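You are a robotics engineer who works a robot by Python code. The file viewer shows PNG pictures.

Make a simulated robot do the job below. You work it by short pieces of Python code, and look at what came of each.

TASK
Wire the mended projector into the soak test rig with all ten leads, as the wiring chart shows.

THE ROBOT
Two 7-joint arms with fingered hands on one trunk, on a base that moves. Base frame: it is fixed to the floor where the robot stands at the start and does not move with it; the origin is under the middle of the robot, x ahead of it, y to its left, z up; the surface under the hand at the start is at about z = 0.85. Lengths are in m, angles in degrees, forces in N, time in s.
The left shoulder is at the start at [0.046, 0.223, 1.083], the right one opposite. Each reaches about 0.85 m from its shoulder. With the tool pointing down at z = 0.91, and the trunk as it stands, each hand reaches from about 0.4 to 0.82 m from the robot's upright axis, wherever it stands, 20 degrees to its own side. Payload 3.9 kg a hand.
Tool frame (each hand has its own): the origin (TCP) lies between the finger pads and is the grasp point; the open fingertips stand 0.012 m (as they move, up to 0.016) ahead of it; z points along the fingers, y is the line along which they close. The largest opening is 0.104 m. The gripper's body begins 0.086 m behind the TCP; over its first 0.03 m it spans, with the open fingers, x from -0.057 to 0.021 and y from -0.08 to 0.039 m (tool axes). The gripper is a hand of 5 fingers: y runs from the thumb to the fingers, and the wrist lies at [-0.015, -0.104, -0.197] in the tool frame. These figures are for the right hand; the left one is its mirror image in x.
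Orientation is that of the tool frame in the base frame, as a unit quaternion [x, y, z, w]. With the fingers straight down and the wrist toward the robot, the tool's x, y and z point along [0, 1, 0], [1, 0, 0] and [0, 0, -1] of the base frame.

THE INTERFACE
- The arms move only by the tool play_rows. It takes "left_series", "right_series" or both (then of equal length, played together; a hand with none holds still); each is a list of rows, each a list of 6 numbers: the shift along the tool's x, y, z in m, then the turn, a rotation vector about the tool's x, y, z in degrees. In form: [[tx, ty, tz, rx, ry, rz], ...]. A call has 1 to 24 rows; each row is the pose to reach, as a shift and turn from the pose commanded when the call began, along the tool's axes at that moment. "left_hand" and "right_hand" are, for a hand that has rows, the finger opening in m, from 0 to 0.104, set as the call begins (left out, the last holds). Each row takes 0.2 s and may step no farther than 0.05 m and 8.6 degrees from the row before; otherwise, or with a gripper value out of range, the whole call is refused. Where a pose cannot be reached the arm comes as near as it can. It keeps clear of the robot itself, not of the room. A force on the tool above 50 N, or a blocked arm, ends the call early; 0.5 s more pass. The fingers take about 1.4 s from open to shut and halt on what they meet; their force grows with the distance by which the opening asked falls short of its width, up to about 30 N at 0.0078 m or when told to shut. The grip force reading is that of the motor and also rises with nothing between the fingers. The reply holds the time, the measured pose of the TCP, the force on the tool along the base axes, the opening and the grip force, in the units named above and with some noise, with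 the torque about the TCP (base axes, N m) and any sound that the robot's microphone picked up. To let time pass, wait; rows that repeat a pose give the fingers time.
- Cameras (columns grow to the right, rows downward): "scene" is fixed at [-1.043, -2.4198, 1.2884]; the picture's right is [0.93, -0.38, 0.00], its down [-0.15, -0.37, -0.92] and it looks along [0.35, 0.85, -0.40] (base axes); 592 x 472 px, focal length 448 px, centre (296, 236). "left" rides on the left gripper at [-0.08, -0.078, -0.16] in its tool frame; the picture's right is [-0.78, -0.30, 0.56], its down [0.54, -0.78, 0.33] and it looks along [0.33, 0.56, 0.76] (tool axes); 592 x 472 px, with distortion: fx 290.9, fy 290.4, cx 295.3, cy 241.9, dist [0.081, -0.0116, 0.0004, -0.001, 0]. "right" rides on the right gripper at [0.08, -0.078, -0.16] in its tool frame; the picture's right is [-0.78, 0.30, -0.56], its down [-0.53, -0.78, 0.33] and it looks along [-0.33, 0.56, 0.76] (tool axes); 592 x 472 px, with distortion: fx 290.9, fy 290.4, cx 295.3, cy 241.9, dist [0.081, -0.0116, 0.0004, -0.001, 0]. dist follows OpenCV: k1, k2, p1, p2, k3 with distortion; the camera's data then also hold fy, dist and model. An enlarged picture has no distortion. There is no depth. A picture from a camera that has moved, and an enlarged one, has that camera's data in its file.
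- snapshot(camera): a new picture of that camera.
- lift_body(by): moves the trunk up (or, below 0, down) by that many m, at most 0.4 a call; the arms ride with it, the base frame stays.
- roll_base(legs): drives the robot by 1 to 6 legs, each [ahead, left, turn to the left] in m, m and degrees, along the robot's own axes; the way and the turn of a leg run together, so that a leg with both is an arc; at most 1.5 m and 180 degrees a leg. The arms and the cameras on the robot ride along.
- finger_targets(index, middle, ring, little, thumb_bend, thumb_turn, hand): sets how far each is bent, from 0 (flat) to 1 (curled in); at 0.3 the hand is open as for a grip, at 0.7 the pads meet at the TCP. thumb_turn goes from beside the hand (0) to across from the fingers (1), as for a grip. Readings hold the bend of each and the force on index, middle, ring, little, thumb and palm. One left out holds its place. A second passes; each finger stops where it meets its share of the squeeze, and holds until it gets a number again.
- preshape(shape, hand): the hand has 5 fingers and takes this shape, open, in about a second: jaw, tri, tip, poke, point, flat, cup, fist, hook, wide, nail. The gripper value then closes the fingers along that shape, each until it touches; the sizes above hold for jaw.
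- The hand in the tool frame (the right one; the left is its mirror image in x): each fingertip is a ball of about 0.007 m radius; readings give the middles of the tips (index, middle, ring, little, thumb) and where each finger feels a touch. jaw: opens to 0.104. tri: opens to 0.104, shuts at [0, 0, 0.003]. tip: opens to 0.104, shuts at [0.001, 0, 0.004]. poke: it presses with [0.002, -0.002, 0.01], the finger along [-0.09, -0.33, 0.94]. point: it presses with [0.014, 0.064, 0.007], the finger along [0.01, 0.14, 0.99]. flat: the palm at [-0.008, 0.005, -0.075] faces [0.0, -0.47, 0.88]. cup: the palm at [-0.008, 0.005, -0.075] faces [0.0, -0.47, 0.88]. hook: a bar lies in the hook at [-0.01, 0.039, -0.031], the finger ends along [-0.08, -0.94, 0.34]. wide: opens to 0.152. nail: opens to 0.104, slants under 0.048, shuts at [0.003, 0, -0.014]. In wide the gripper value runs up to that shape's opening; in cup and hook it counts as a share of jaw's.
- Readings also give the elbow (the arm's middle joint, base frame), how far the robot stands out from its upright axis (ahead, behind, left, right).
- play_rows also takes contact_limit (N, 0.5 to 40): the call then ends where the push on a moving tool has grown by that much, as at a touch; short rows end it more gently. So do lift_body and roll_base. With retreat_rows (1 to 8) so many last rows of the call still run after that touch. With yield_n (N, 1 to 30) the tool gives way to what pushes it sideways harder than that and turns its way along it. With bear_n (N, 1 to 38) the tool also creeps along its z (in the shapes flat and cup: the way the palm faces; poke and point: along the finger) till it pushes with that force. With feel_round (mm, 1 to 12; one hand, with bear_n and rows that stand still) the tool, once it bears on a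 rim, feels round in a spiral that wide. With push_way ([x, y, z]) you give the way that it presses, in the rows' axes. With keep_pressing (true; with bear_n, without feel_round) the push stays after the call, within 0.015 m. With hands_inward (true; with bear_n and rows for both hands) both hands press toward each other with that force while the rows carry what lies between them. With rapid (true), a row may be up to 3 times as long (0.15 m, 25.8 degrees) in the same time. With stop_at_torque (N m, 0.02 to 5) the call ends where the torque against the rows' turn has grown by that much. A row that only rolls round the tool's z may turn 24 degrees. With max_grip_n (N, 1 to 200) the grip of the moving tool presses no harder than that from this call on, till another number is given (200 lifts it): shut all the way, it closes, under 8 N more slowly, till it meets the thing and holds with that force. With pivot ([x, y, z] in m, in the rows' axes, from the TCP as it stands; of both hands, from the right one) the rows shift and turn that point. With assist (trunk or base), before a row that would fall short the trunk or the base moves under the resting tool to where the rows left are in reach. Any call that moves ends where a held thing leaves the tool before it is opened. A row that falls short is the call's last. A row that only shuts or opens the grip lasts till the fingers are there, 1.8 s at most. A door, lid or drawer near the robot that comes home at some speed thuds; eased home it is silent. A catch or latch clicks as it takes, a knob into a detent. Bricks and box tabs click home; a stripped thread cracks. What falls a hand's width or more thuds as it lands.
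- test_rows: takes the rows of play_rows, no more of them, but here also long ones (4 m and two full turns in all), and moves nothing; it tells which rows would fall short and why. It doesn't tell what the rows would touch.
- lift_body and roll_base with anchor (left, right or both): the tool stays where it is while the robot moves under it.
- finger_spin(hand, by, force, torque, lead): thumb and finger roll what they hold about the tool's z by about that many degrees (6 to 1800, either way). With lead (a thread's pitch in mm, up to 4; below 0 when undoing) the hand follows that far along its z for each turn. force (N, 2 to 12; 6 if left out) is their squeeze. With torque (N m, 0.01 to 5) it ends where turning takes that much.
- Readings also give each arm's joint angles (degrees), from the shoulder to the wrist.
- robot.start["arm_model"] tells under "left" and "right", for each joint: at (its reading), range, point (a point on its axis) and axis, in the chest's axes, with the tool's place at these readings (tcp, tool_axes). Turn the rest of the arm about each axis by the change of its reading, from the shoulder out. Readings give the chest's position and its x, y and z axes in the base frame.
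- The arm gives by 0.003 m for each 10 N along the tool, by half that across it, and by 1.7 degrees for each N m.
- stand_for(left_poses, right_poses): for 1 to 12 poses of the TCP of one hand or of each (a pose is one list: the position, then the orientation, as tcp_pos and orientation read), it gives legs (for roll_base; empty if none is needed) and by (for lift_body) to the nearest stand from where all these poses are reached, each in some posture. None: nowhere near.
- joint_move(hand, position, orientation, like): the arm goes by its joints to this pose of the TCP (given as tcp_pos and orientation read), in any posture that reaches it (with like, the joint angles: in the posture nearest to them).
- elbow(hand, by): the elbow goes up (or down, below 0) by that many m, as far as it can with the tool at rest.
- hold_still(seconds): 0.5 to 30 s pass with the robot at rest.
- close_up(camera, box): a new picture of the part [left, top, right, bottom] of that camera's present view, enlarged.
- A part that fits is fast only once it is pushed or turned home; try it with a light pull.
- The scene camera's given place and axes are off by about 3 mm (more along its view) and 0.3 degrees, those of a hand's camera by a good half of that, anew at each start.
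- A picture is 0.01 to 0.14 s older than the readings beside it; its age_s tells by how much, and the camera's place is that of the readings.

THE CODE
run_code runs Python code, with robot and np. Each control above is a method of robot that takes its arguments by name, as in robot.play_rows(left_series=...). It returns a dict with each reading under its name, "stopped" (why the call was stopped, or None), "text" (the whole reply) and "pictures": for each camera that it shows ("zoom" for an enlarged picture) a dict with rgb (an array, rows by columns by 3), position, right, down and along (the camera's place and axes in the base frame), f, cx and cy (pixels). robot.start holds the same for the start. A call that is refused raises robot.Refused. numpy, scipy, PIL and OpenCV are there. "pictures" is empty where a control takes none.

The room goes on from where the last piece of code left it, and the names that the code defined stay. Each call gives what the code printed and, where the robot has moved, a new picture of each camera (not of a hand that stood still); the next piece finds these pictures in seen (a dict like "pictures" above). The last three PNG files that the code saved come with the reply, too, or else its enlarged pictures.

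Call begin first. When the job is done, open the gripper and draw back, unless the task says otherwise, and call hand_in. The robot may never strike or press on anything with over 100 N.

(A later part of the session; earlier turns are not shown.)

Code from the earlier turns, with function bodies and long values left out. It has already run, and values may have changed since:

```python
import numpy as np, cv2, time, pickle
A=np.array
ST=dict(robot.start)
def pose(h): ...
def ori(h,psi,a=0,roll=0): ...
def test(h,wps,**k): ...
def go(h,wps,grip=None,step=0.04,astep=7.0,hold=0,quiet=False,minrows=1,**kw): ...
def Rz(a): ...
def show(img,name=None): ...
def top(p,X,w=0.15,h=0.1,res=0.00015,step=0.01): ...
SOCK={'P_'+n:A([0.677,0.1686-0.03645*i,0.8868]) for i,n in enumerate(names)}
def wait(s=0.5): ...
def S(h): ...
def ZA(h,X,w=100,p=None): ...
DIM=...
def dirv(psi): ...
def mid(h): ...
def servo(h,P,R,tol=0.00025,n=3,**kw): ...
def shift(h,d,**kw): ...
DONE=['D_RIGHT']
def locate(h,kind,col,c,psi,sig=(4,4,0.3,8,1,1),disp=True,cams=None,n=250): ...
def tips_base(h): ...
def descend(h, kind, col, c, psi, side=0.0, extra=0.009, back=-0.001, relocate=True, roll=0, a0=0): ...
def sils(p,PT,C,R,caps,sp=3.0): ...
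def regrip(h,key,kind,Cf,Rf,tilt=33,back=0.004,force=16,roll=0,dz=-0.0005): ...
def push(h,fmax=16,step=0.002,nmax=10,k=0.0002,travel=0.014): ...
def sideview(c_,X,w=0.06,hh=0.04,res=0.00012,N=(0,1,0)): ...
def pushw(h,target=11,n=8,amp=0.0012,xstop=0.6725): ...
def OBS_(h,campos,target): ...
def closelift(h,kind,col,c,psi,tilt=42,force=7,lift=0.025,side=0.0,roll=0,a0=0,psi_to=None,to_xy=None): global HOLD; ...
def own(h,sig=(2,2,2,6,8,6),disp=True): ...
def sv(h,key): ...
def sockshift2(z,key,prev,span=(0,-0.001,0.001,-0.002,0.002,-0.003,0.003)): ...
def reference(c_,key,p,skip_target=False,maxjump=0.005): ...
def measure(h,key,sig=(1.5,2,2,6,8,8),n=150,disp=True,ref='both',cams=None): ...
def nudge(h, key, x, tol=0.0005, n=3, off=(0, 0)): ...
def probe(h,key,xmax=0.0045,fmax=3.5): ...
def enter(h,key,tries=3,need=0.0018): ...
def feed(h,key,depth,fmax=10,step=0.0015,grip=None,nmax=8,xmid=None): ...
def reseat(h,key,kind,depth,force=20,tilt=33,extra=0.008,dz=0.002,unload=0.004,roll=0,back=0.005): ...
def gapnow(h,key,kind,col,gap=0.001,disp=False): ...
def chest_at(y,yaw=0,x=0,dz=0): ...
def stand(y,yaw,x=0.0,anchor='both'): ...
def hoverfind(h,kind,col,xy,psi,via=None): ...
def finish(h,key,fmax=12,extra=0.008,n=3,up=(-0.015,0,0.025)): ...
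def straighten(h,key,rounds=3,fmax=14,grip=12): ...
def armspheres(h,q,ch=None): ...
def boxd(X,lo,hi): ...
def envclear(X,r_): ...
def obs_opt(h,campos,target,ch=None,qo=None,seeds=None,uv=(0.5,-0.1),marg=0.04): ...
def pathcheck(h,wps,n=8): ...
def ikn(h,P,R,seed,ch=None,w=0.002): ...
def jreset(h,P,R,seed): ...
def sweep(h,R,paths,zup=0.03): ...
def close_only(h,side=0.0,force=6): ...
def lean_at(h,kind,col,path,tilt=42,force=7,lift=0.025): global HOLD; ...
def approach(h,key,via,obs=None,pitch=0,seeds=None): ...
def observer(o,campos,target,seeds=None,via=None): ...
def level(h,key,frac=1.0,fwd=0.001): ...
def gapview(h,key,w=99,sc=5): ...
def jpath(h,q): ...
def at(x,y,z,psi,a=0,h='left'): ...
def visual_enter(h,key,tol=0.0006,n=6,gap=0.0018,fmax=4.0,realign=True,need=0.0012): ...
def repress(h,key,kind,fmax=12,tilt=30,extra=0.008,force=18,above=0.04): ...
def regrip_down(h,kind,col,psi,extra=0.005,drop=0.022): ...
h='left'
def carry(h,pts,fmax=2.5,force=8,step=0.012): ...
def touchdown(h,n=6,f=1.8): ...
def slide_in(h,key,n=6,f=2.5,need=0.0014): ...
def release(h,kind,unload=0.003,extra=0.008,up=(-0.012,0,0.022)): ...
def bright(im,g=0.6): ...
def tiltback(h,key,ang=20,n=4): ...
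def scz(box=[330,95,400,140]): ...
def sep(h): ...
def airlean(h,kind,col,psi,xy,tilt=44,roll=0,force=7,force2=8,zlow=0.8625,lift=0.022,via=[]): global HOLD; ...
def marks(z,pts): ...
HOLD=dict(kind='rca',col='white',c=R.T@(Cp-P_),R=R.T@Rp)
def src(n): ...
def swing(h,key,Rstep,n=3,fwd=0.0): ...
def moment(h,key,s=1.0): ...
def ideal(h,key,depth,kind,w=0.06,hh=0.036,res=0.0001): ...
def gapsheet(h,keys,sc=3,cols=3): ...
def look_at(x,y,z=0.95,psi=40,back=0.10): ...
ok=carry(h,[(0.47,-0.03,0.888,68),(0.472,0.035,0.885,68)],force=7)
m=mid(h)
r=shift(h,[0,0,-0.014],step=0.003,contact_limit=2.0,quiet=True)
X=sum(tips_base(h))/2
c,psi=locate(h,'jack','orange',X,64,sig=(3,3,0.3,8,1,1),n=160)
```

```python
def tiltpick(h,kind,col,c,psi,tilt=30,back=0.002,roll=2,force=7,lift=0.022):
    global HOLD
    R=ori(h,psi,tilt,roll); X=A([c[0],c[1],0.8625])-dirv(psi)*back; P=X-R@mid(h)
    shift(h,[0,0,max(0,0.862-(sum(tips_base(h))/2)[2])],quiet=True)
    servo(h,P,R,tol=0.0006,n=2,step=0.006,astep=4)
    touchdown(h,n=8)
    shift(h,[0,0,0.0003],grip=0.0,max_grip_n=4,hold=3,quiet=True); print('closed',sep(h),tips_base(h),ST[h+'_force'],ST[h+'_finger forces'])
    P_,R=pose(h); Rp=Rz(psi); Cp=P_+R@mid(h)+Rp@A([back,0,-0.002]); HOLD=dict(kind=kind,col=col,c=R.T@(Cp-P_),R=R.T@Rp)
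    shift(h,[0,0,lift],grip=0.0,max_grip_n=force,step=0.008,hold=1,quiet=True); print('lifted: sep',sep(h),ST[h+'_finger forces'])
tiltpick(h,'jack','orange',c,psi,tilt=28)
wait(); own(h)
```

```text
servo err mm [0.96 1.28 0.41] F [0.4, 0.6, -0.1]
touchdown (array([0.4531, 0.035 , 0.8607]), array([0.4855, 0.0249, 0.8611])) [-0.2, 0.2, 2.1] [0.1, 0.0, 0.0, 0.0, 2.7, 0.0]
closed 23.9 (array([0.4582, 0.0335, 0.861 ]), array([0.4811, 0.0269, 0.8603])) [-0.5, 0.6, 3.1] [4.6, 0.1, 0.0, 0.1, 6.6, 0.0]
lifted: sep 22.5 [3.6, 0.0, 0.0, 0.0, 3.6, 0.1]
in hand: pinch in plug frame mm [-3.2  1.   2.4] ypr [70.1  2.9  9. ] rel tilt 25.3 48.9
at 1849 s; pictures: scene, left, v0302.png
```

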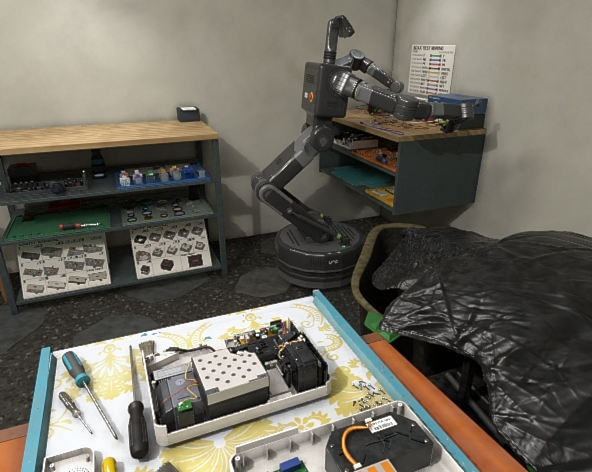

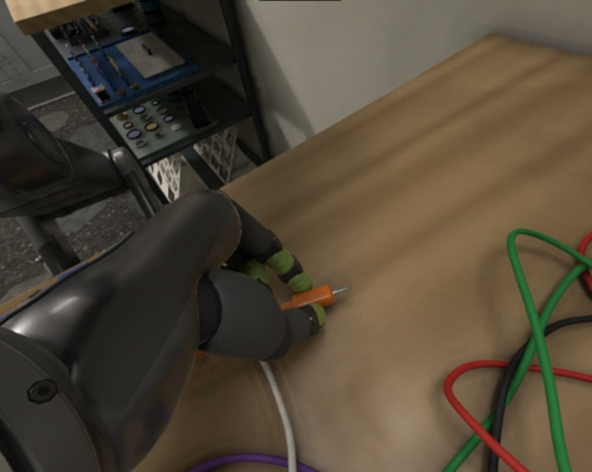

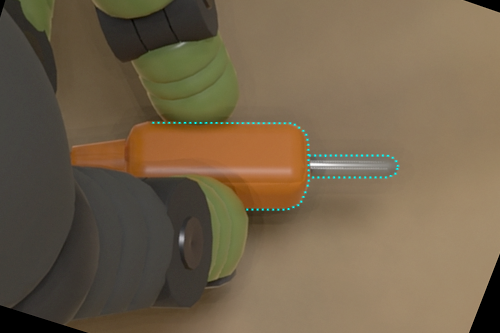

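```python
shift(h,[0,0,0],grip=0.0,max_grip_n=8,hold=3,quiet=True); print(sep(h),ST[h+'_finger forces'])
ok=carry(h,[(0.49,0.0,0.91,55,25),(0.52,-0.07,0.935,35,25)],force=8); print(sep(h))
if ok:
    stand(-0.235,-18); print(sep(h),ST['left_joint angles'],ST['right_joint angles'])
    wait(); pl=S('left'); pr=S('right'); show(np.hstack([pl['rgb'],ZA('right',[0.58,-0.18,0.9],220,pr)['rgb']]))
```

```text
22.8 [3.9, 0.0, 0.1, 0.0, 3.9, 0.1]
(0.49, 0.0, 0.91, 55, 25) [1.2, -0.1, -0.1] 3.9 0.0044 [119.0, 29.9, -128.5, 92.6, -72.1, 107.8, 33.0]
(0.52, -0.07, 0.935, 35, 25) [0.2, 0.0, 0.2] 4.0 0.0044 [120.3, 20.9, -124.6, 91.6, -78.1, 107.9, 21.0]
22.8
base None [0.0009, -0.2347, -17.8] [0.651, 0.403, 0.469, 0.479]
elbows [0.3935, 0.0486, 1.2371] [0.1566, -0.712, 1.0239]
22.9 [124.3, 33.5, -129.0, 101.1, -77.4, 107.8, 26.6] [76.0, 37.2, -68.7, 47.8, -44.0, 82.9, -122.3]
Traceback (most recent call last):
  File "code292", line 5, in <module>
    wait(); pl=S('left'); pr=S('right'); show(np.hstack([pl['rgb'],ZA('right',[0.58,-0.18,0.9],220,pr)['rgb']]))
                                              ~~~~~~~~~^^^^^^^^^^^^^^^^^^^^^^^^^^^^^^^^^^^^^^^^^^^^^^^^^^^^^^^^
ValueError: all the input array dimensions except for the concatenation axis must match exactly, but along dimension 0, the array at index 0 has size 472 and the array at index 1 has size 476
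at 1856 s; pictures: scene, left, 3718_zoom.png
```

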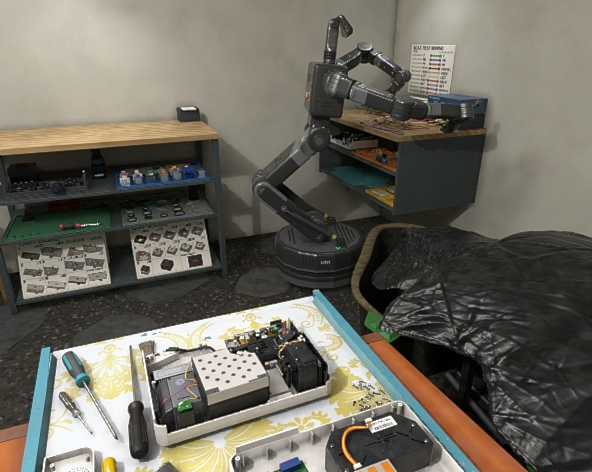

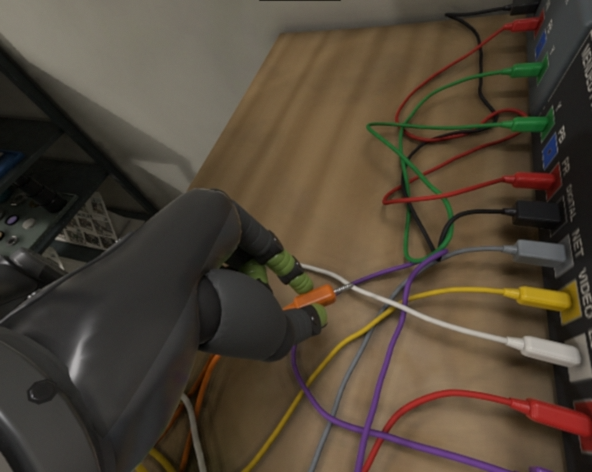

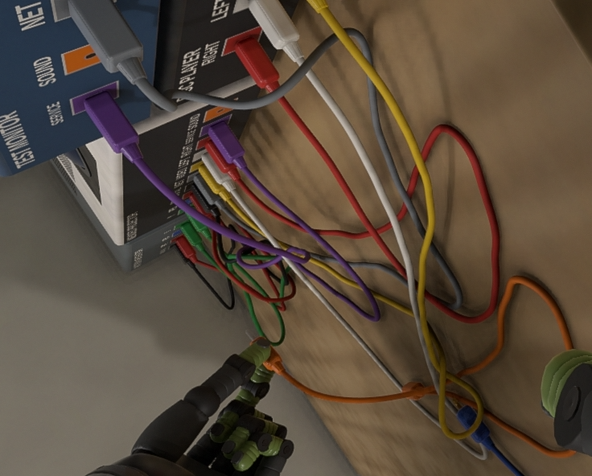

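```python
def hs(*ims):
    H=max(i.shape[0] for i in ims); return np.hstack([np.pad(i,((0,H-i.shape[0]),(0,0),(0,0))) for i in ims])
key='P_SOUND'
ok=carry(h,[(0.565,-0.13,0.955,15,25),(0.615,-0.165,0.95,0,25),(0.628,-0.165,0.91,0,25)],force=8); print(sep(h))
wait(); own(h,disp=False)
pl=S('left'); pr=S('right'); show(hs(pl['rgb'],ZA('right',[0.62,-0.18,0.9],150,pr)['rgb']))
```

```text
(0.565, -0.13, 0.955, 15, 25) [-0.4, 0.0, -0.6] 4.5 0.0028 [124.5, 27.3, -126.0, 96.7, -86.4, 105.6, 8.9]
(0.615, -0.165, 0.95, 0, 25) [0.1, -0.5, -0.5] 4.6 0.0029 [122.4, 24.5, -126.0, 90.9, -95.4, 98.7, -6.1]
(0.628, -0.165, 0.91, 0, 25) [1.0, -0.4, 0.5] 4.6 0.0029 [117.4, 23.4, -127.4, 87.6, -98.3, 95.3, -5.4]
23.5
in hand: pinch in plug frame mm [-2.4  1.   2.4] ypr [0.6 2.8 9.6] rel tilt 22.2 59.5
at 1862 s; pictures: scene, left, v0303.png
```

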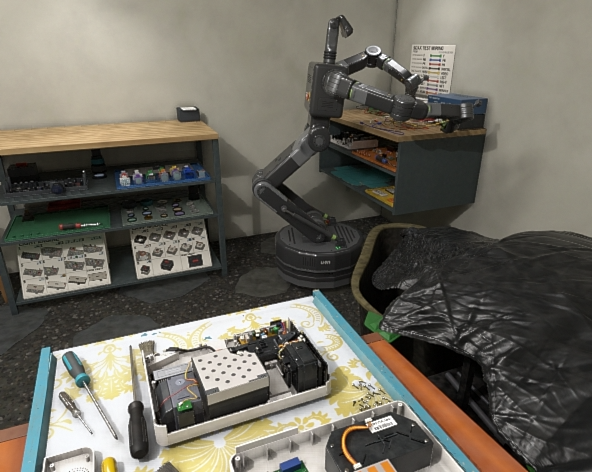

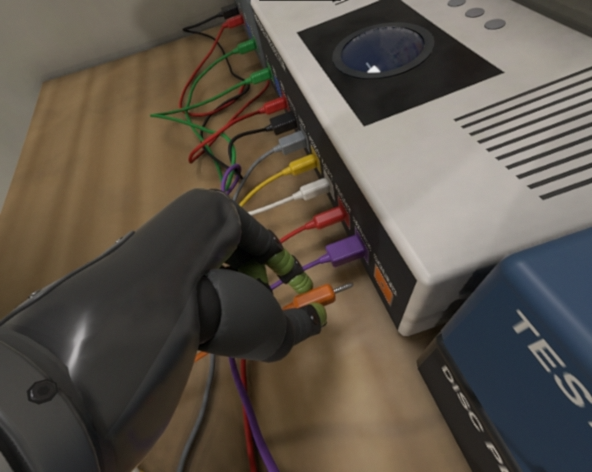

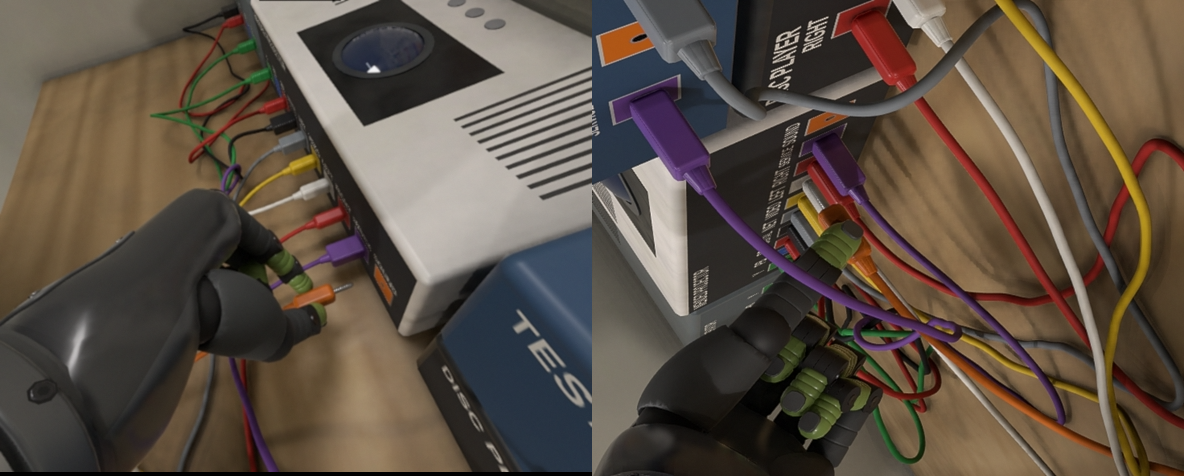

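```python
P,R,q=obs_opt('right',(0.51,-0.56,1.02),SOCK[key]+[-0.02,0,0]); w=pathcheck('right',[(P,R)]); t=test('right',[(P,R)]).split('\n')[0]; print(t)
if 'every' in t and w[0]>0.005 and w[1]>0.01:
    go('right',[(P,R)],step=0.03,astep=6)
    approach(h,key,[],obs=None,pitch=1); print(sep(h),ST[h+'_finger forces'])
```

```text
q [ 73.  41. -73.  87. -41.  66. -91.] cam [ 0.5104 -0.5602  1.0201] img [ 0.64 -0.53] clear 0.025 other 0.112 tcp [ 0.4249 -0.3917  0.9712]
path: env 0.011 other 0.112 ikerr 0.0 end q [ 74.  41. -73.  87. -40.  66. -91.]
every row is in reach
right P=[ 0.4253 -0.3914  0.9714] F=[-0.1, 0.7, 0.1] gap=0.0219 gf=0.0 q=[74.0, 41.4, -72.6, 88.5, -40.8, 66.1, -90.5]
left P=[ 0.6293 -0.1611  0.8899] F=[0.3, 0.5, -0.2] gap=0.0044 gf=3.6 q=[117.4, 29.0, -126.6, 89.1, -96.8, 86.8, -6.9]
tips tool [-0.001   0.0106  0.0051] [-0.0008 -0.0116  0.0022] base [ 0.6322 -0.1514  0.8838] [ 0.6308 -0.1728  0.8902]
touch [[-0.0012, 0.0058, 0.0042], None, None, None, [-0.0002, -0.0064, 0.0034]] ff [4.2, 0.0, 0.0, 0.1, 4.1, 0.0] gap 0.0044 F [0.3, 0.5, -0.2]
tip-sock [-19.41  -1.32  -3.2 ] ypr [ -0.8  -3.1 -11. ] score 161 moved [ 2.6 -0.8 -2.8] shifts [[1.3, -1.7, -0.1], [-0.3, -1.0, -3.3]]
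servo err mm [-2.13  1.37 -0.78] F [-0.8, -0.7, 0.1]
tip-sock [-11.24   0.68  -0.7 ] ypr [ -0.2   0.2 -12.1] score 160 moved [-0.2 -0.6  0.5] shifts [[0.5, -0.7, -0.1], [-0.4, -1.0, -3.3]]
22.4 [4.2, 0.0, 0.0, 0.0, 4.2, 0.1]
at 1869 s; pictures: scene, right, left, v0304.png
```

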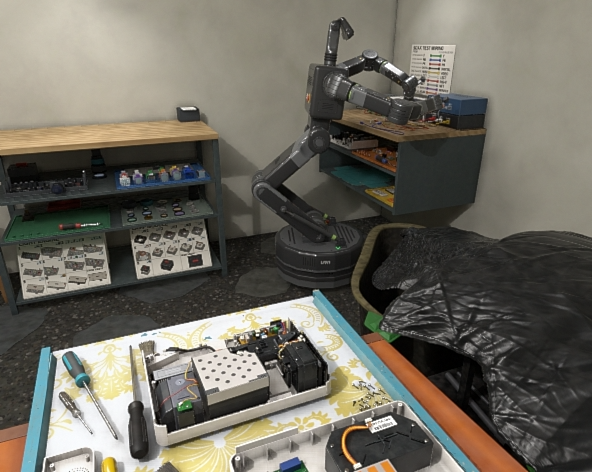

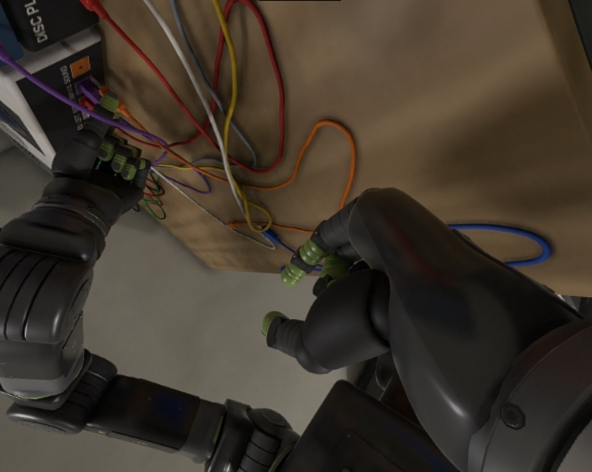

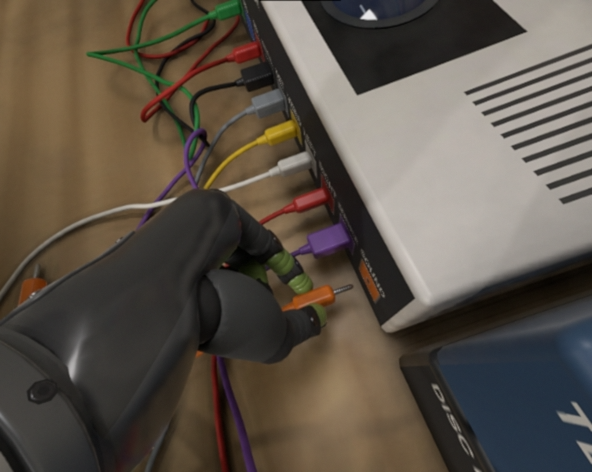

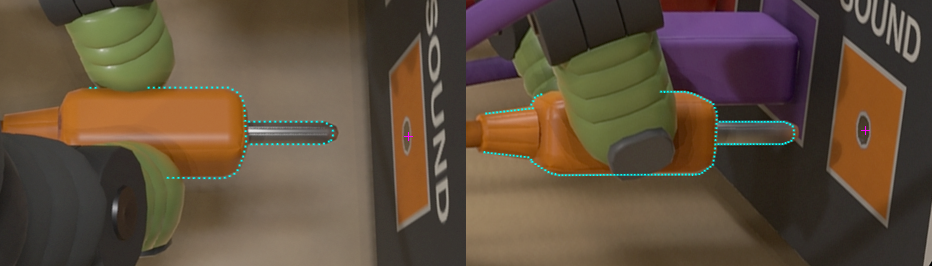

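```python
ok=visual_enter(h,key,realign=False,n=4); print(ok,sep(h),ST[h+'_finger forces'])
```

```text
tip-sock [-11.25   0.67  -0.72] ypr [ -0.2   0.2 -12.1] score 163 moved [-0.  0. -0.] shifts [[0.5, -0.7, -0.1], [-0.4, -1.0, -3.3]]
left keeps old shift
right keeps old shift
tip-sock [-1.53  0.76 -0.71] ypr [ -0.1   0.7 -13. ] score 159 moved [-0.7  1.1 -0.9] shifts [[0.5, -0.7, -0.1], [-0.4, -1.0, -3.3]]
left keeps old shift
right keeps old shift
tip-sock [-1.73  0.32  0.5 ] ypr [ -0.1   0.8 -13. ] score 166 moved [-0.7 -0.3  0.8] shifts [[0.5, -0.7, -0.1], [-0.4, -1.0, -3.3]]
  probe [0.2 0.3 1. ] F [-0.5 -0.7 -0.4]
  probe [ 0.1 -0.3  1.4] F [-1.1  0.  -0.5]
  probe [2.2 0.2 0.5] F [-1.1  0.2  0.7]
  probe [2.9 1.3 0.7] F [-1.9  0.5  0.6]
  probe [5.1 0.7 2.1] F [-4.1  0.8  0.4]
left keeps old shift
right keeps old shift
tip-sock [ 3.89 -0.13 -0.02] ypr [ -1.5  -0.4 -14.7] score 104 moved [-1.2 -0.1 -1.6] shifts [[0.5, -0.7, -0.1], [-0.4, -1.0, -3.3]]
True 22.1 [8.6, 0.1, 0.0, 0.0, 7.6, 0.0]
at 1875 s; pictures: scene, left, v0305.png
```

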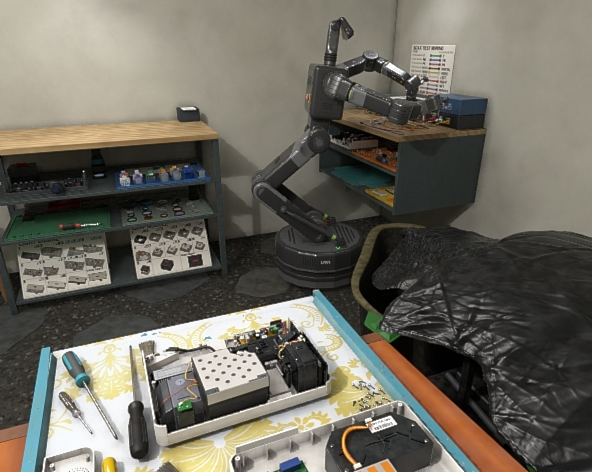

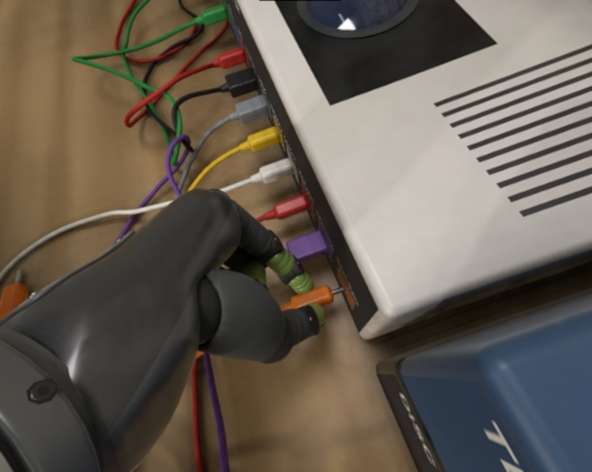

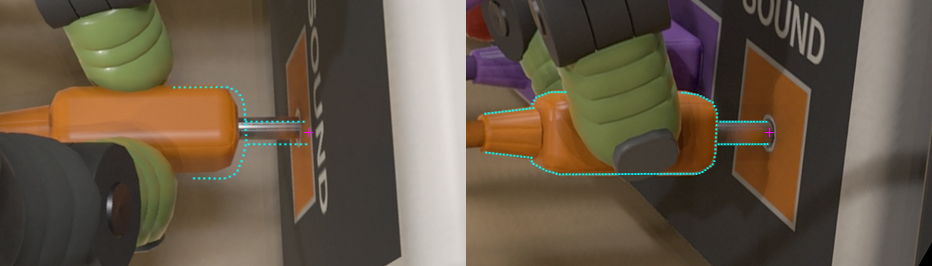

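```python
feed(h,key,0.0150,grip=11,fmax=11,nmax=10); print(sep(h))
measure(h,key,sig=(2.5,1,1,3,4,4))
```

```text
feed [ 4.2  0.2 -1.7] F [-2.1  1.2 -1.1] ff 11.8 [] 
  feed [ 5.9  0.7 -3. ] F [-4.1  1.3 -0.3] ff 11.9 [] 
  feed [ 5.7 -0.8 -0.2] F [-7.1  1.4 -0.5] ff 11.6 [] 
  feed [ 6.8 -0.1 -0.9] F [-8.5  0.3  0.6] ff 11.6 [] 
  feed [ 8.7 -0.4 -0.8] F [-10.    1.5  -0.1] ff 11.8 [] 
  feed [7.1 0.1 1.3] F [-11.7   1.2  -1.4] ff 11.6 [] 
21.9
left keeps old shift
right keeps old shift
tip-sock [ 8.06  1.7  -0.55] ypr [ -1.1  -3.6 -12.2] score 114 moved [ 1.   1.4 -0.6] shifts [[0.5, -0.7, -0.1], [-0.4, -1.0, -3.3]]
at 1879 s; pictures: scene, left, v0306.png
```

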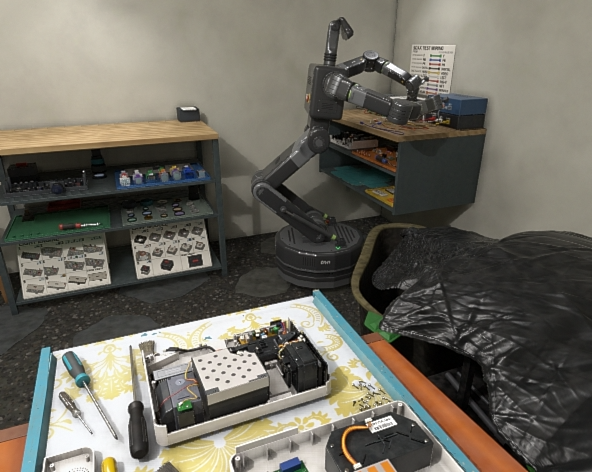

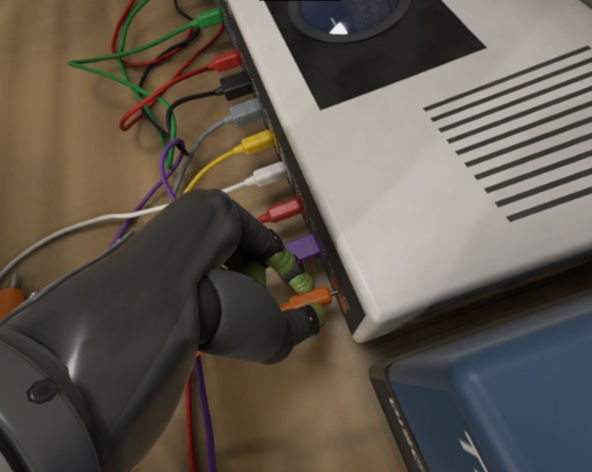

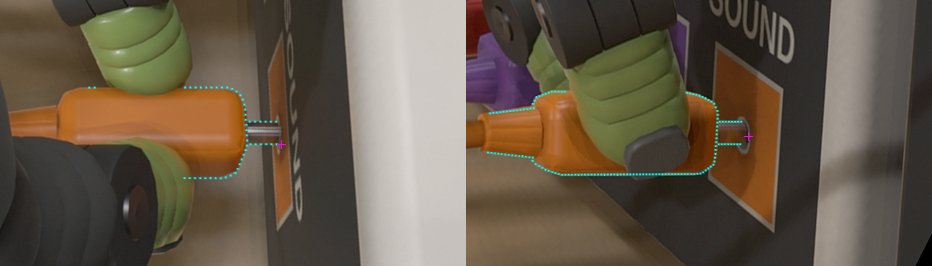

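```python
shift(h,[-0.001,-0.0005,-0.001],hold=1,quiet=True)
reseat(h,key,'jack',0.008,force=16,tilt=33,unload=0.004,back=0.004,dz=0.001,extra=0.007)
print(sep(h),tips_base(h))
push(h,fmax=13,step=0.0017,nmax=10)
ideal(h,key,0.012,'jack')
```

```text
regrip err [-0.2 -1.   0.2] F [0.3, 0.2, -0.8]
  F [-2.5, 1.8, 0.1] ff [15.5, 0.0, 0.0, 0.0, 13.4, 0.1] gap 0.0072
20.6 (array([ 0.6625, -0.15  ,  0.8855]), array([ 0.6606, -0.1705,  0.8851]))
dx -0.8 mid [ 0.6606 -0.1605  0.886 ] F [-6.   1.7 -0.2] ff 15.4 [] 
dx -0.6 mid [ 0.6604 -0.1605  0.8854] F [-7.9  1.1  1. ] ff 16.0 [] 
dx 2.0 mid [ 0.663  -0.1618  0.8838] F [-11.3   2.1  -0.7] ff 16.0 [] 
dx 3.6 mid [ 0.6655 -0.161   0.8833] F [-8.2  1.5 -0.2] ff 15.5 [] 
dx 4.9 mid [ 0.6668 -0.1613  0.8835] F [-10.2   1.6  -0.7] ff 15.4 [] 
dx 5.3 mid [ 0.6665 -0.1607  0.8827] F [-13.    1.1  -0.4] ff 15.6 [] 
dx 5.8 mid [ 0.667  -0.1607  0.8827] F [-15.9   0.    0.2] ff 15.6 []
at 1891 s; pictures: scene, left, v0307.png
```

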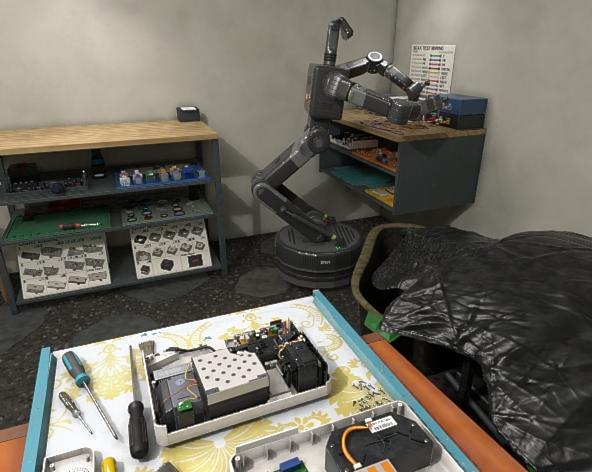

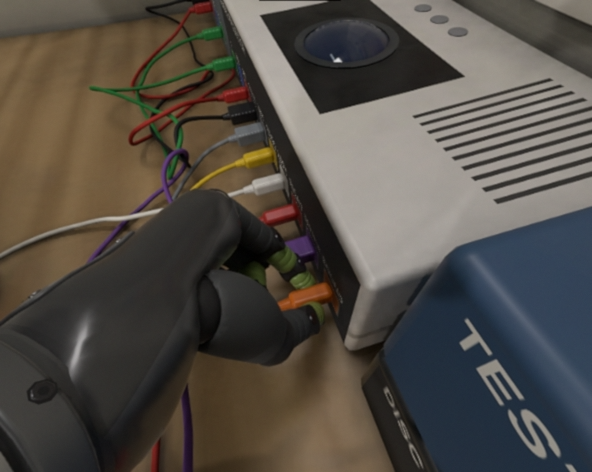

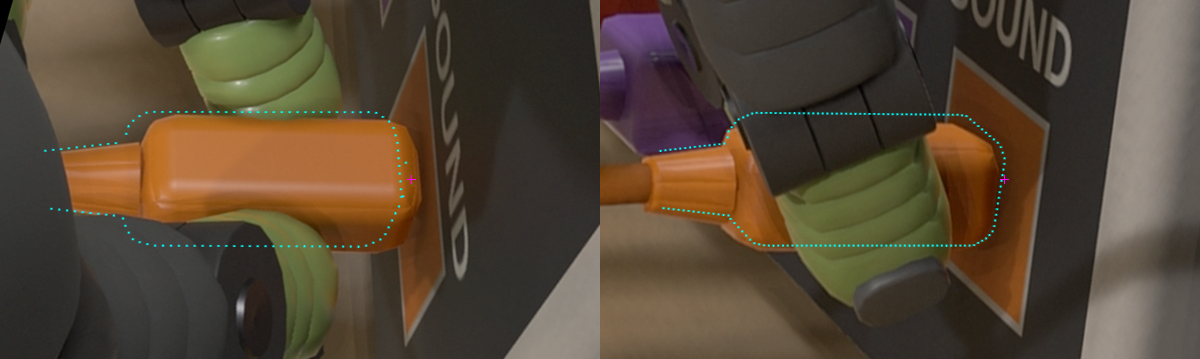

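```python
release(h,'jack',unload=0.007,extra=0.008,up=(-0.012,0,0.025))
wp=[(A([0.654,SOCK[key][1]+0.01,0.93]),ori(h,0,21))]; print(test(h,wp).split('\n')[0])
go(h,wp,step=0.01,astep=4,hold=1); wait()
gapsheet(h,['P_SOUND','P_SERVICE','P_RIGHT','P_LEFT','P_VIDEO','P_NET'])
```

```text
F before opening [-5.0, -0.5, -0.6]
  still touching [2.7, 0.0, 0.1, 0.1, 0.1, 0.0]
  still touching [3.1, 0.0, 0.0, 0.1, 0.0, 0.0]
  still touching [3.2, 0.0, 0.0, 0.1, 0.1, 0.0]
  still touching [3.3, 0.1, 0.0, 0.1, 0.1, 0.1]
every row is in reach
left P=[ 0.6592 -0.1519  0.932 ] F=[0.1, -0.4, 0.6] gap=0.0188 gf=0.0 q=[117.8, 24.0, -124.5, 77.8, -97.5, 97.2, -17.7]
cam [ 0.675  -0.2284  1.1077]
at 1900 s; pictures: scene, left, v0308.png
```

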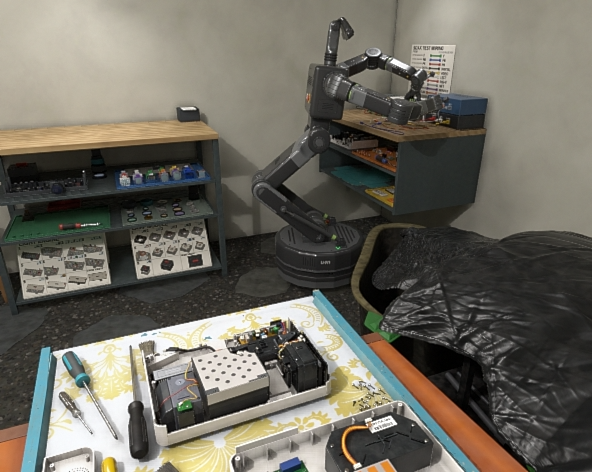

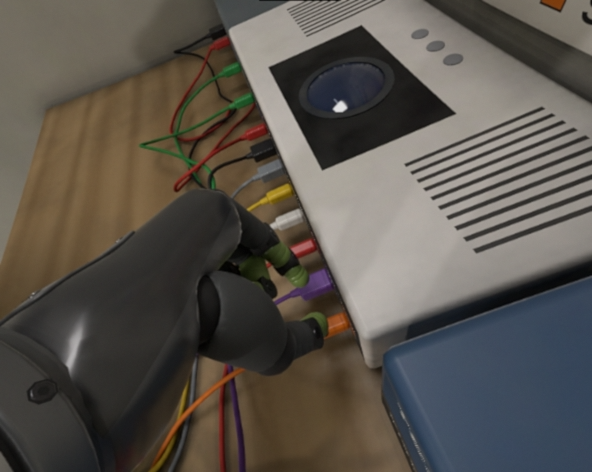

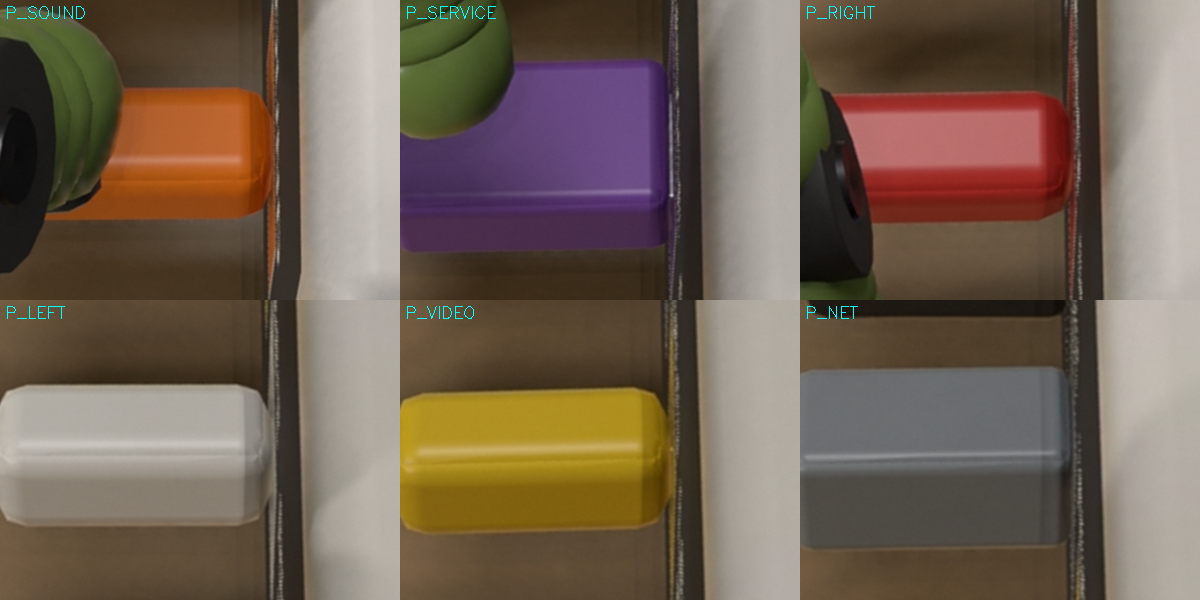

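```python
DONE.append('P_SOUND')
wp=[(A([0.62,-0.15,0.98]),ori(h,0,21)),at(0.50,-0.15,1.0,25,10),at(0.42,-0.17,0.97,40,5)]
print(test(h,wp).split('\n')[0]); w=pathcheck(h,wp)
go(h,wp,step=0.03,astep=6,hold=1); stand(-0.235,-10); wait()
pl=S('left'); show(top(pl,[0.43,-0.13,0.855],0.30,0.24,0.0003,0.02)); show(S('right')['rgb'])
```

```text
every row is in reach
path: env -0.033 other 0.127 ikerr 0.0 end q [ 129.   27. -121.  101.  -49.  107.   31.]
!! stopped: None err 0.007 0.5
left P=[ 0.4246 -0.1715  0.9688] F=[0.1, -0.5, 0.1] gap=0.0188 gf=0.1 q=[130.9, 25.4, -123.8, 100.4, -47.8, 104.8, 29.4]
base None [-0.0008, -0.24, -9.5] [0.53, 0.407, 0.366, 0.552]
elbows [0.3604, -0.0006, 1.2602] [0.1478, -0.743, 1.0146]
at 1905 s; pictures: scene, left, v0309.png, v0310.png
```

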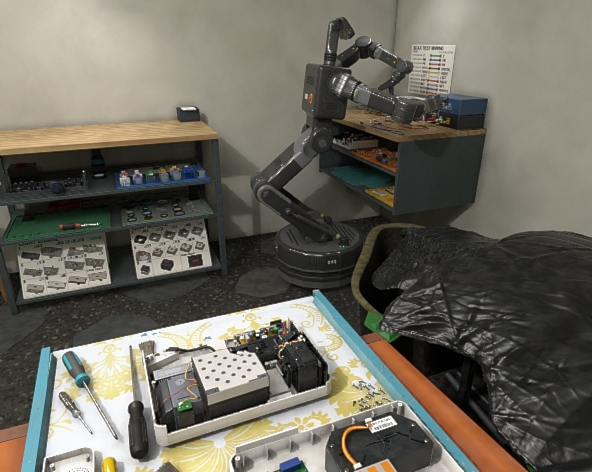

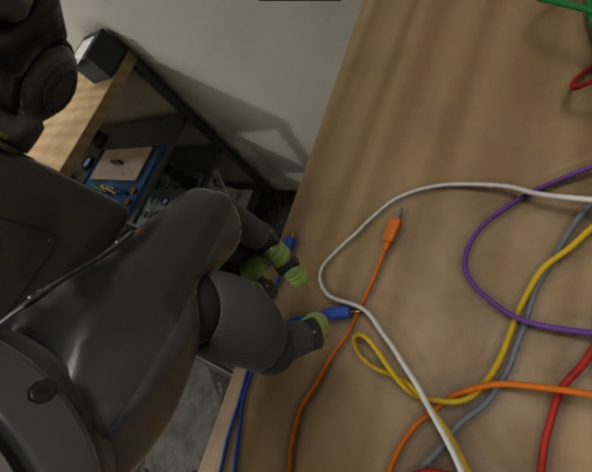

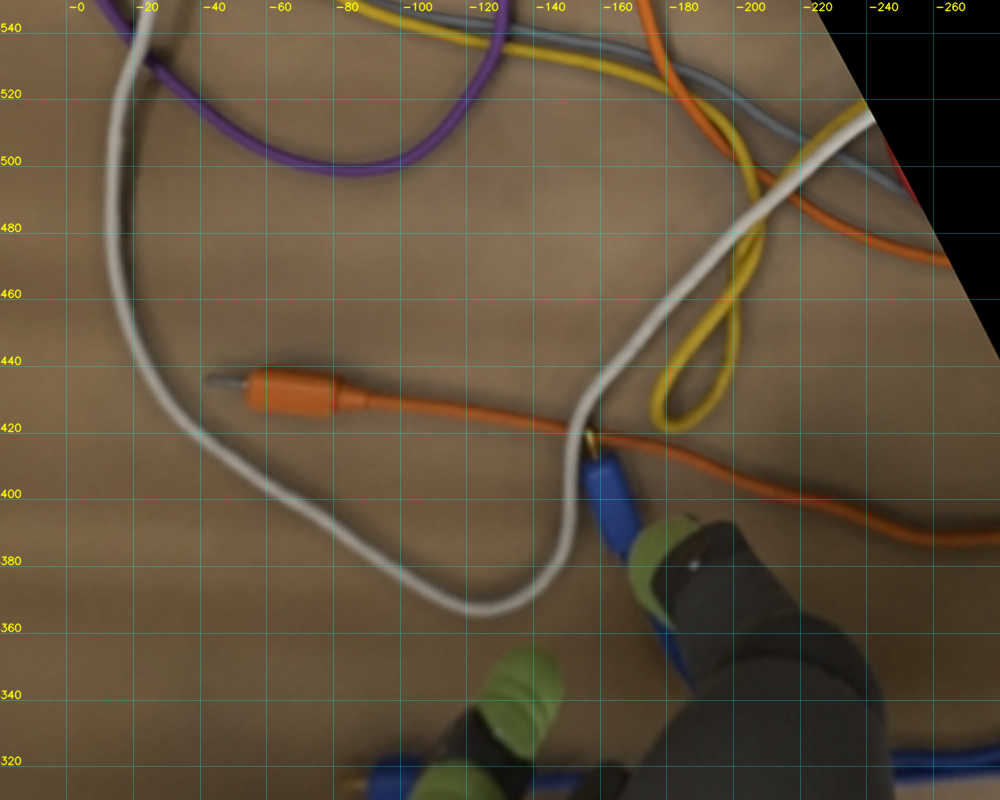

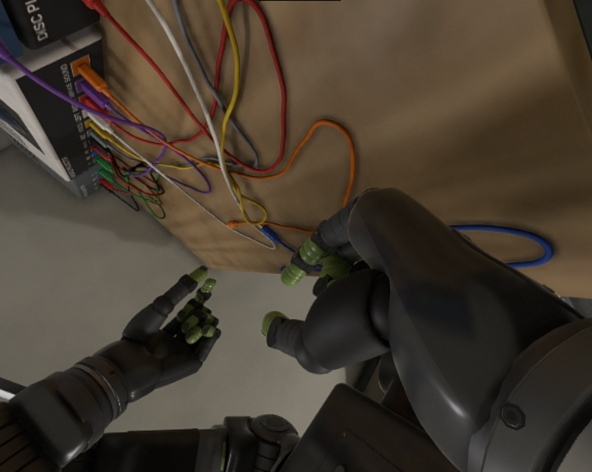

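```python
def hovertilt(h,kind,col,xy,psi,tilt=28,roll=2,via=None,extra=0.008):
    R=ori(h,psi,tilt,roll); X=A([xy[0],xy[1],0.884])-dirv(psi)*0.002
    wp=(via or [])+[(X+[0,0,0.04]-R@mid(h),R),(X-R@mid(h),R)]
    t=test(h,wp).split('\n')[0]; assert 'every' in t,t
    go(h,wp,grip=DIM[kind]['W']+extra,step=0.025,astep=6,hold=1); wait()
    return locate(h,kind,col,xy,psi,sig=(3,3,0.3,6,1,1),n=180)
c,psi=hovertilt(h,'jack','orange',(0.433,-0.068),85)
```

```text
left P=[ 0.4322 -0.0718  0.8859] F=[0.1, 0.1, 1.0] gap=0.0188 gf=0.1 q=[120.1, 20.1, -136.1, 87.2, -44.6, 101.2, 59.4]
plug at [ 0.4346 -0.0694  0.8569] [83.3  0.1  0.3] 46.8
at 1909 s; pictures: scene, left, v0311.png
```

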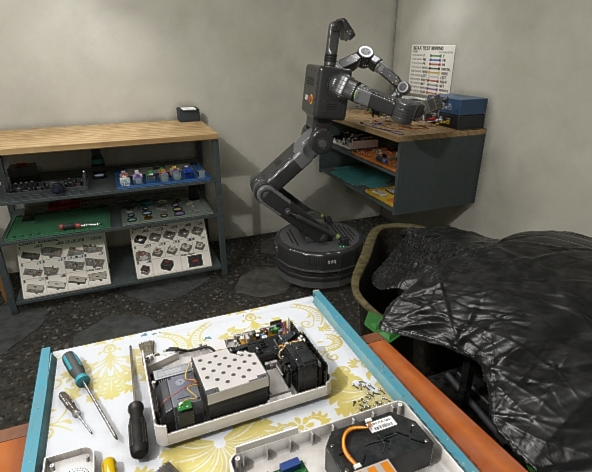

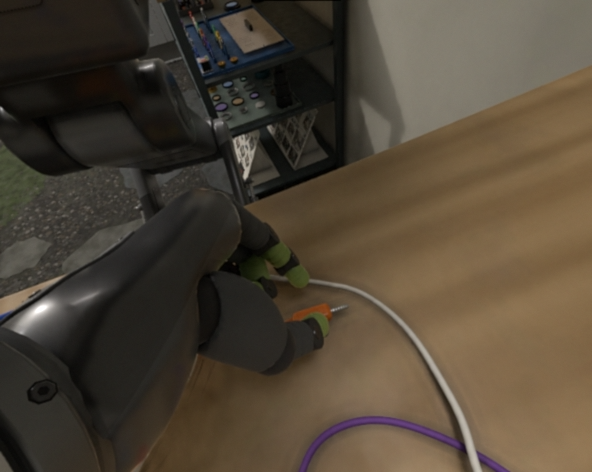

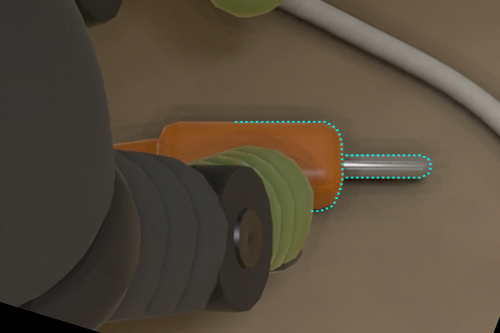

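```python
def tiltdown(h,kind,col,c,psi,tilt=28,roll=2,back=0.002):
    R=ori(h,psi,tilt,roll); X=A([c[0],c[1],0.873])-dirv(psi)*back
    servo(h,X-R@mid(h),R,tol=0.0008,n=2,step=0.008,astep=4)
    r=shift(h,[0,0,-0.010],step=0.003,contact_limit=3.0,quiet=True); print(bool(r['stopped']),tips_base(h)); wait()
    c,psi=locate(h,kind,col,c,psi,sig=(2,2,0.2,3,.5,.5),n=140)
    X=sum(tips_base(h))/2; print('pinch in plug frame',(Rz(-psi)@(X-c)*1000).round(1)); return c,psi,not r['stopped']
c,psi,ok=tiltdown(h,'jack','orange',c,psi)
if ok:
    tiltpick(h,'jack','orange',c,psi,tilt=28,back=0.003,force=8); wait(); own(h)
```

```text
servo err mm [-0.93  0.6  -0.13] F [-0.2, -0.1, 0.9]
False (array([ 0.416 , -0.0671,  0.8641]), array([ 0.4508, -0.0717,  0.864 ]))
plug at [ 0.4341 -0.0703  0.8568] [83.4 -0.   0.2] 63.0
pinch in plug frame [0.5 0.9 7.2]
servo err mm [ 1.06 -0.14 -1.23] F [-0.7, -0.8, 0.1]
touchdown (array([ 0.4176, -0.0712,  0.8602]), array([ 0.4527, -0.0746,  0.8607])) [0.0, 0.7, 2.5] [0.0, 0.0, 0.0, 0.0, 2.3, 0.0]
closed 23.7 (array([ 0.4255, -0.0705,  0.8595]), array([ 0.4489, -0.0739,  0.8596])) [0.4, -0.4, 3.6] [4.9, 0.0, 0.0, 0.2, 7.2, 0.0]
lifted: sep 24.0 [4.9, 0.0, 0.1, 0.1, 4.9, 0.0]
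in hand: pinch in plug frame mm [-3.5  2.   4. ] ypr [82.9 -1.8  8.6] rel tilt 29.7 38.4
at 1920 s; pictures: scene, left, v0312.png, v0313.png
```

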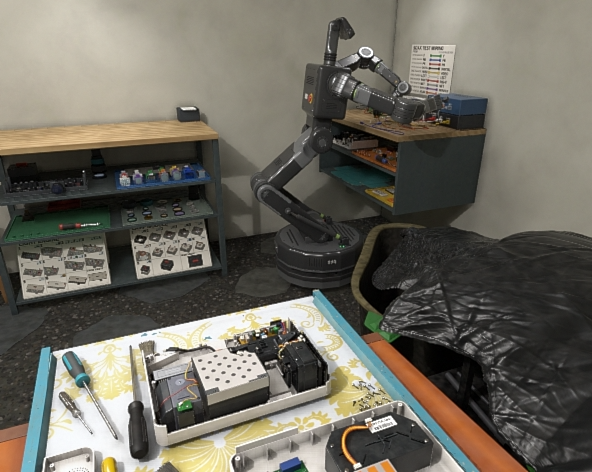

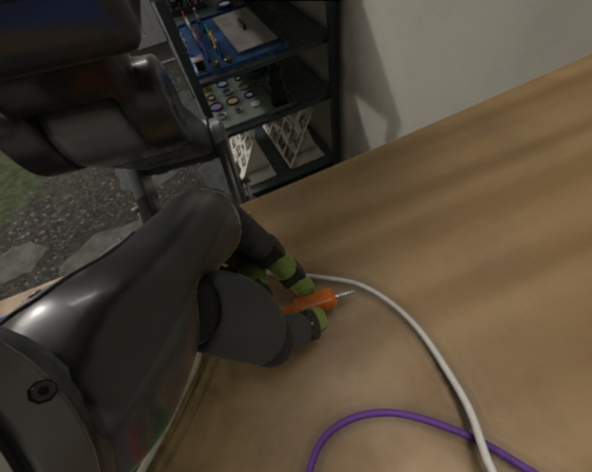

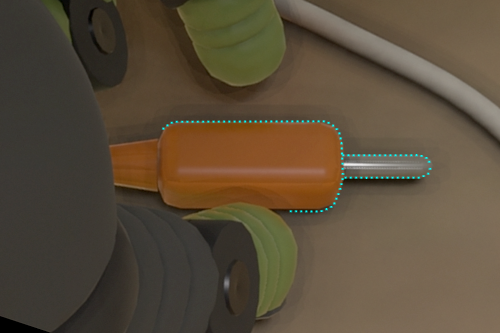

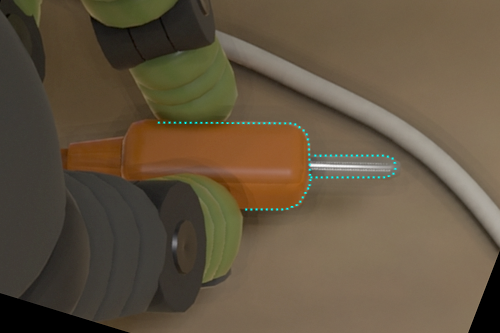

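```python
key='M_SOUND'
P,R,q=obs_opt('right',(0.50,-0.68,1.08),SOCK[key]+[-0.02,0,0]); w=pathcheck('right',[(P,R)]); t=test('right',[(P,R)]).split('\n')[0]; print(t)
assert 'every' in t and w[0]>0.0 and w[1]>0.01
go('right',[(P,R)],step=0.03,astep=6)
ok=carry(h,[(0.45,-0.075,0.92,72,28),(0.49,-0.11,0.955,45,28)],force=8); print(sep(h))
if ok:
    stand(-0.235,-23); print(sep(h),ST['left_joint angles'],ST['right_joint angles'])
    ok=carry(h,[(0.53,-0.19,0.985,20,28)],force=8); print(sep(h))
wait(); pl=S('left'); pr=S('right'); show(hs(pl['rgb'],ZA('right',[0.5,-0.22,0.9],260,pr)['rgb']))
```

```text
q [ 75.  64. -67.  93. -47.  57. -89.] cam [ 0.5  -0.68  1.08] img [ 0.5  -0.16] clear 0.060 other 0.239 tcp [ 0.4817 -0.5066  0.9923]
path: env 0.030 other 0.159 ikerr 0.0 end q [ 75.  64. -68.  93. -47.  57. -89.]
every row is in reach
right P=[ 0.479  -0.5068  0.9924] F=[0.2, -1.4, -0.3] gap=0.0219 gf=0.1 q=[74.0, 64.2, -65.8, 93.9, -48.1, 57.3, -87.4]
(0.45, -0.075, 0.92, 72, 28) [0.2, -0.6, 0.0] 4.6 0.0031 [123.1, 19.5, -132.2, 89.9, -51.3, 105.1, 53.1]
(0.49, -0.11, 0.955, 45, 28) [-0.8, -0.4, -0.5] 4.8 0.0031 [126.0, 14.4, -127.8, 90.6, -64.2, 108.9, 33.5]
24.1
base None [-0.0004, -0.234, -22.8] [0.605, 0.406, 0.457, 0.505]
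elbows [0.4073, 0.006, 1.2553] [0.0956, -0.7366, 1.035]
24.1 [131.3, 31.0, -133.9, 103.8, -62.9, 107.7, 42.0] [79.9, 42.1, -69.8, 79.6, -50.6, 63.4, -90.0]
(0.53, -0.19, 0.985, 20, 28) [0.0, 0.2, 0.1] 4.8 0.0033 [130.7, 21.3, -127.5, 98.2, -73.3, 109.0, 22.4]
24.1
at 1931 s; pictures: scene, right, left, v0314.png
```

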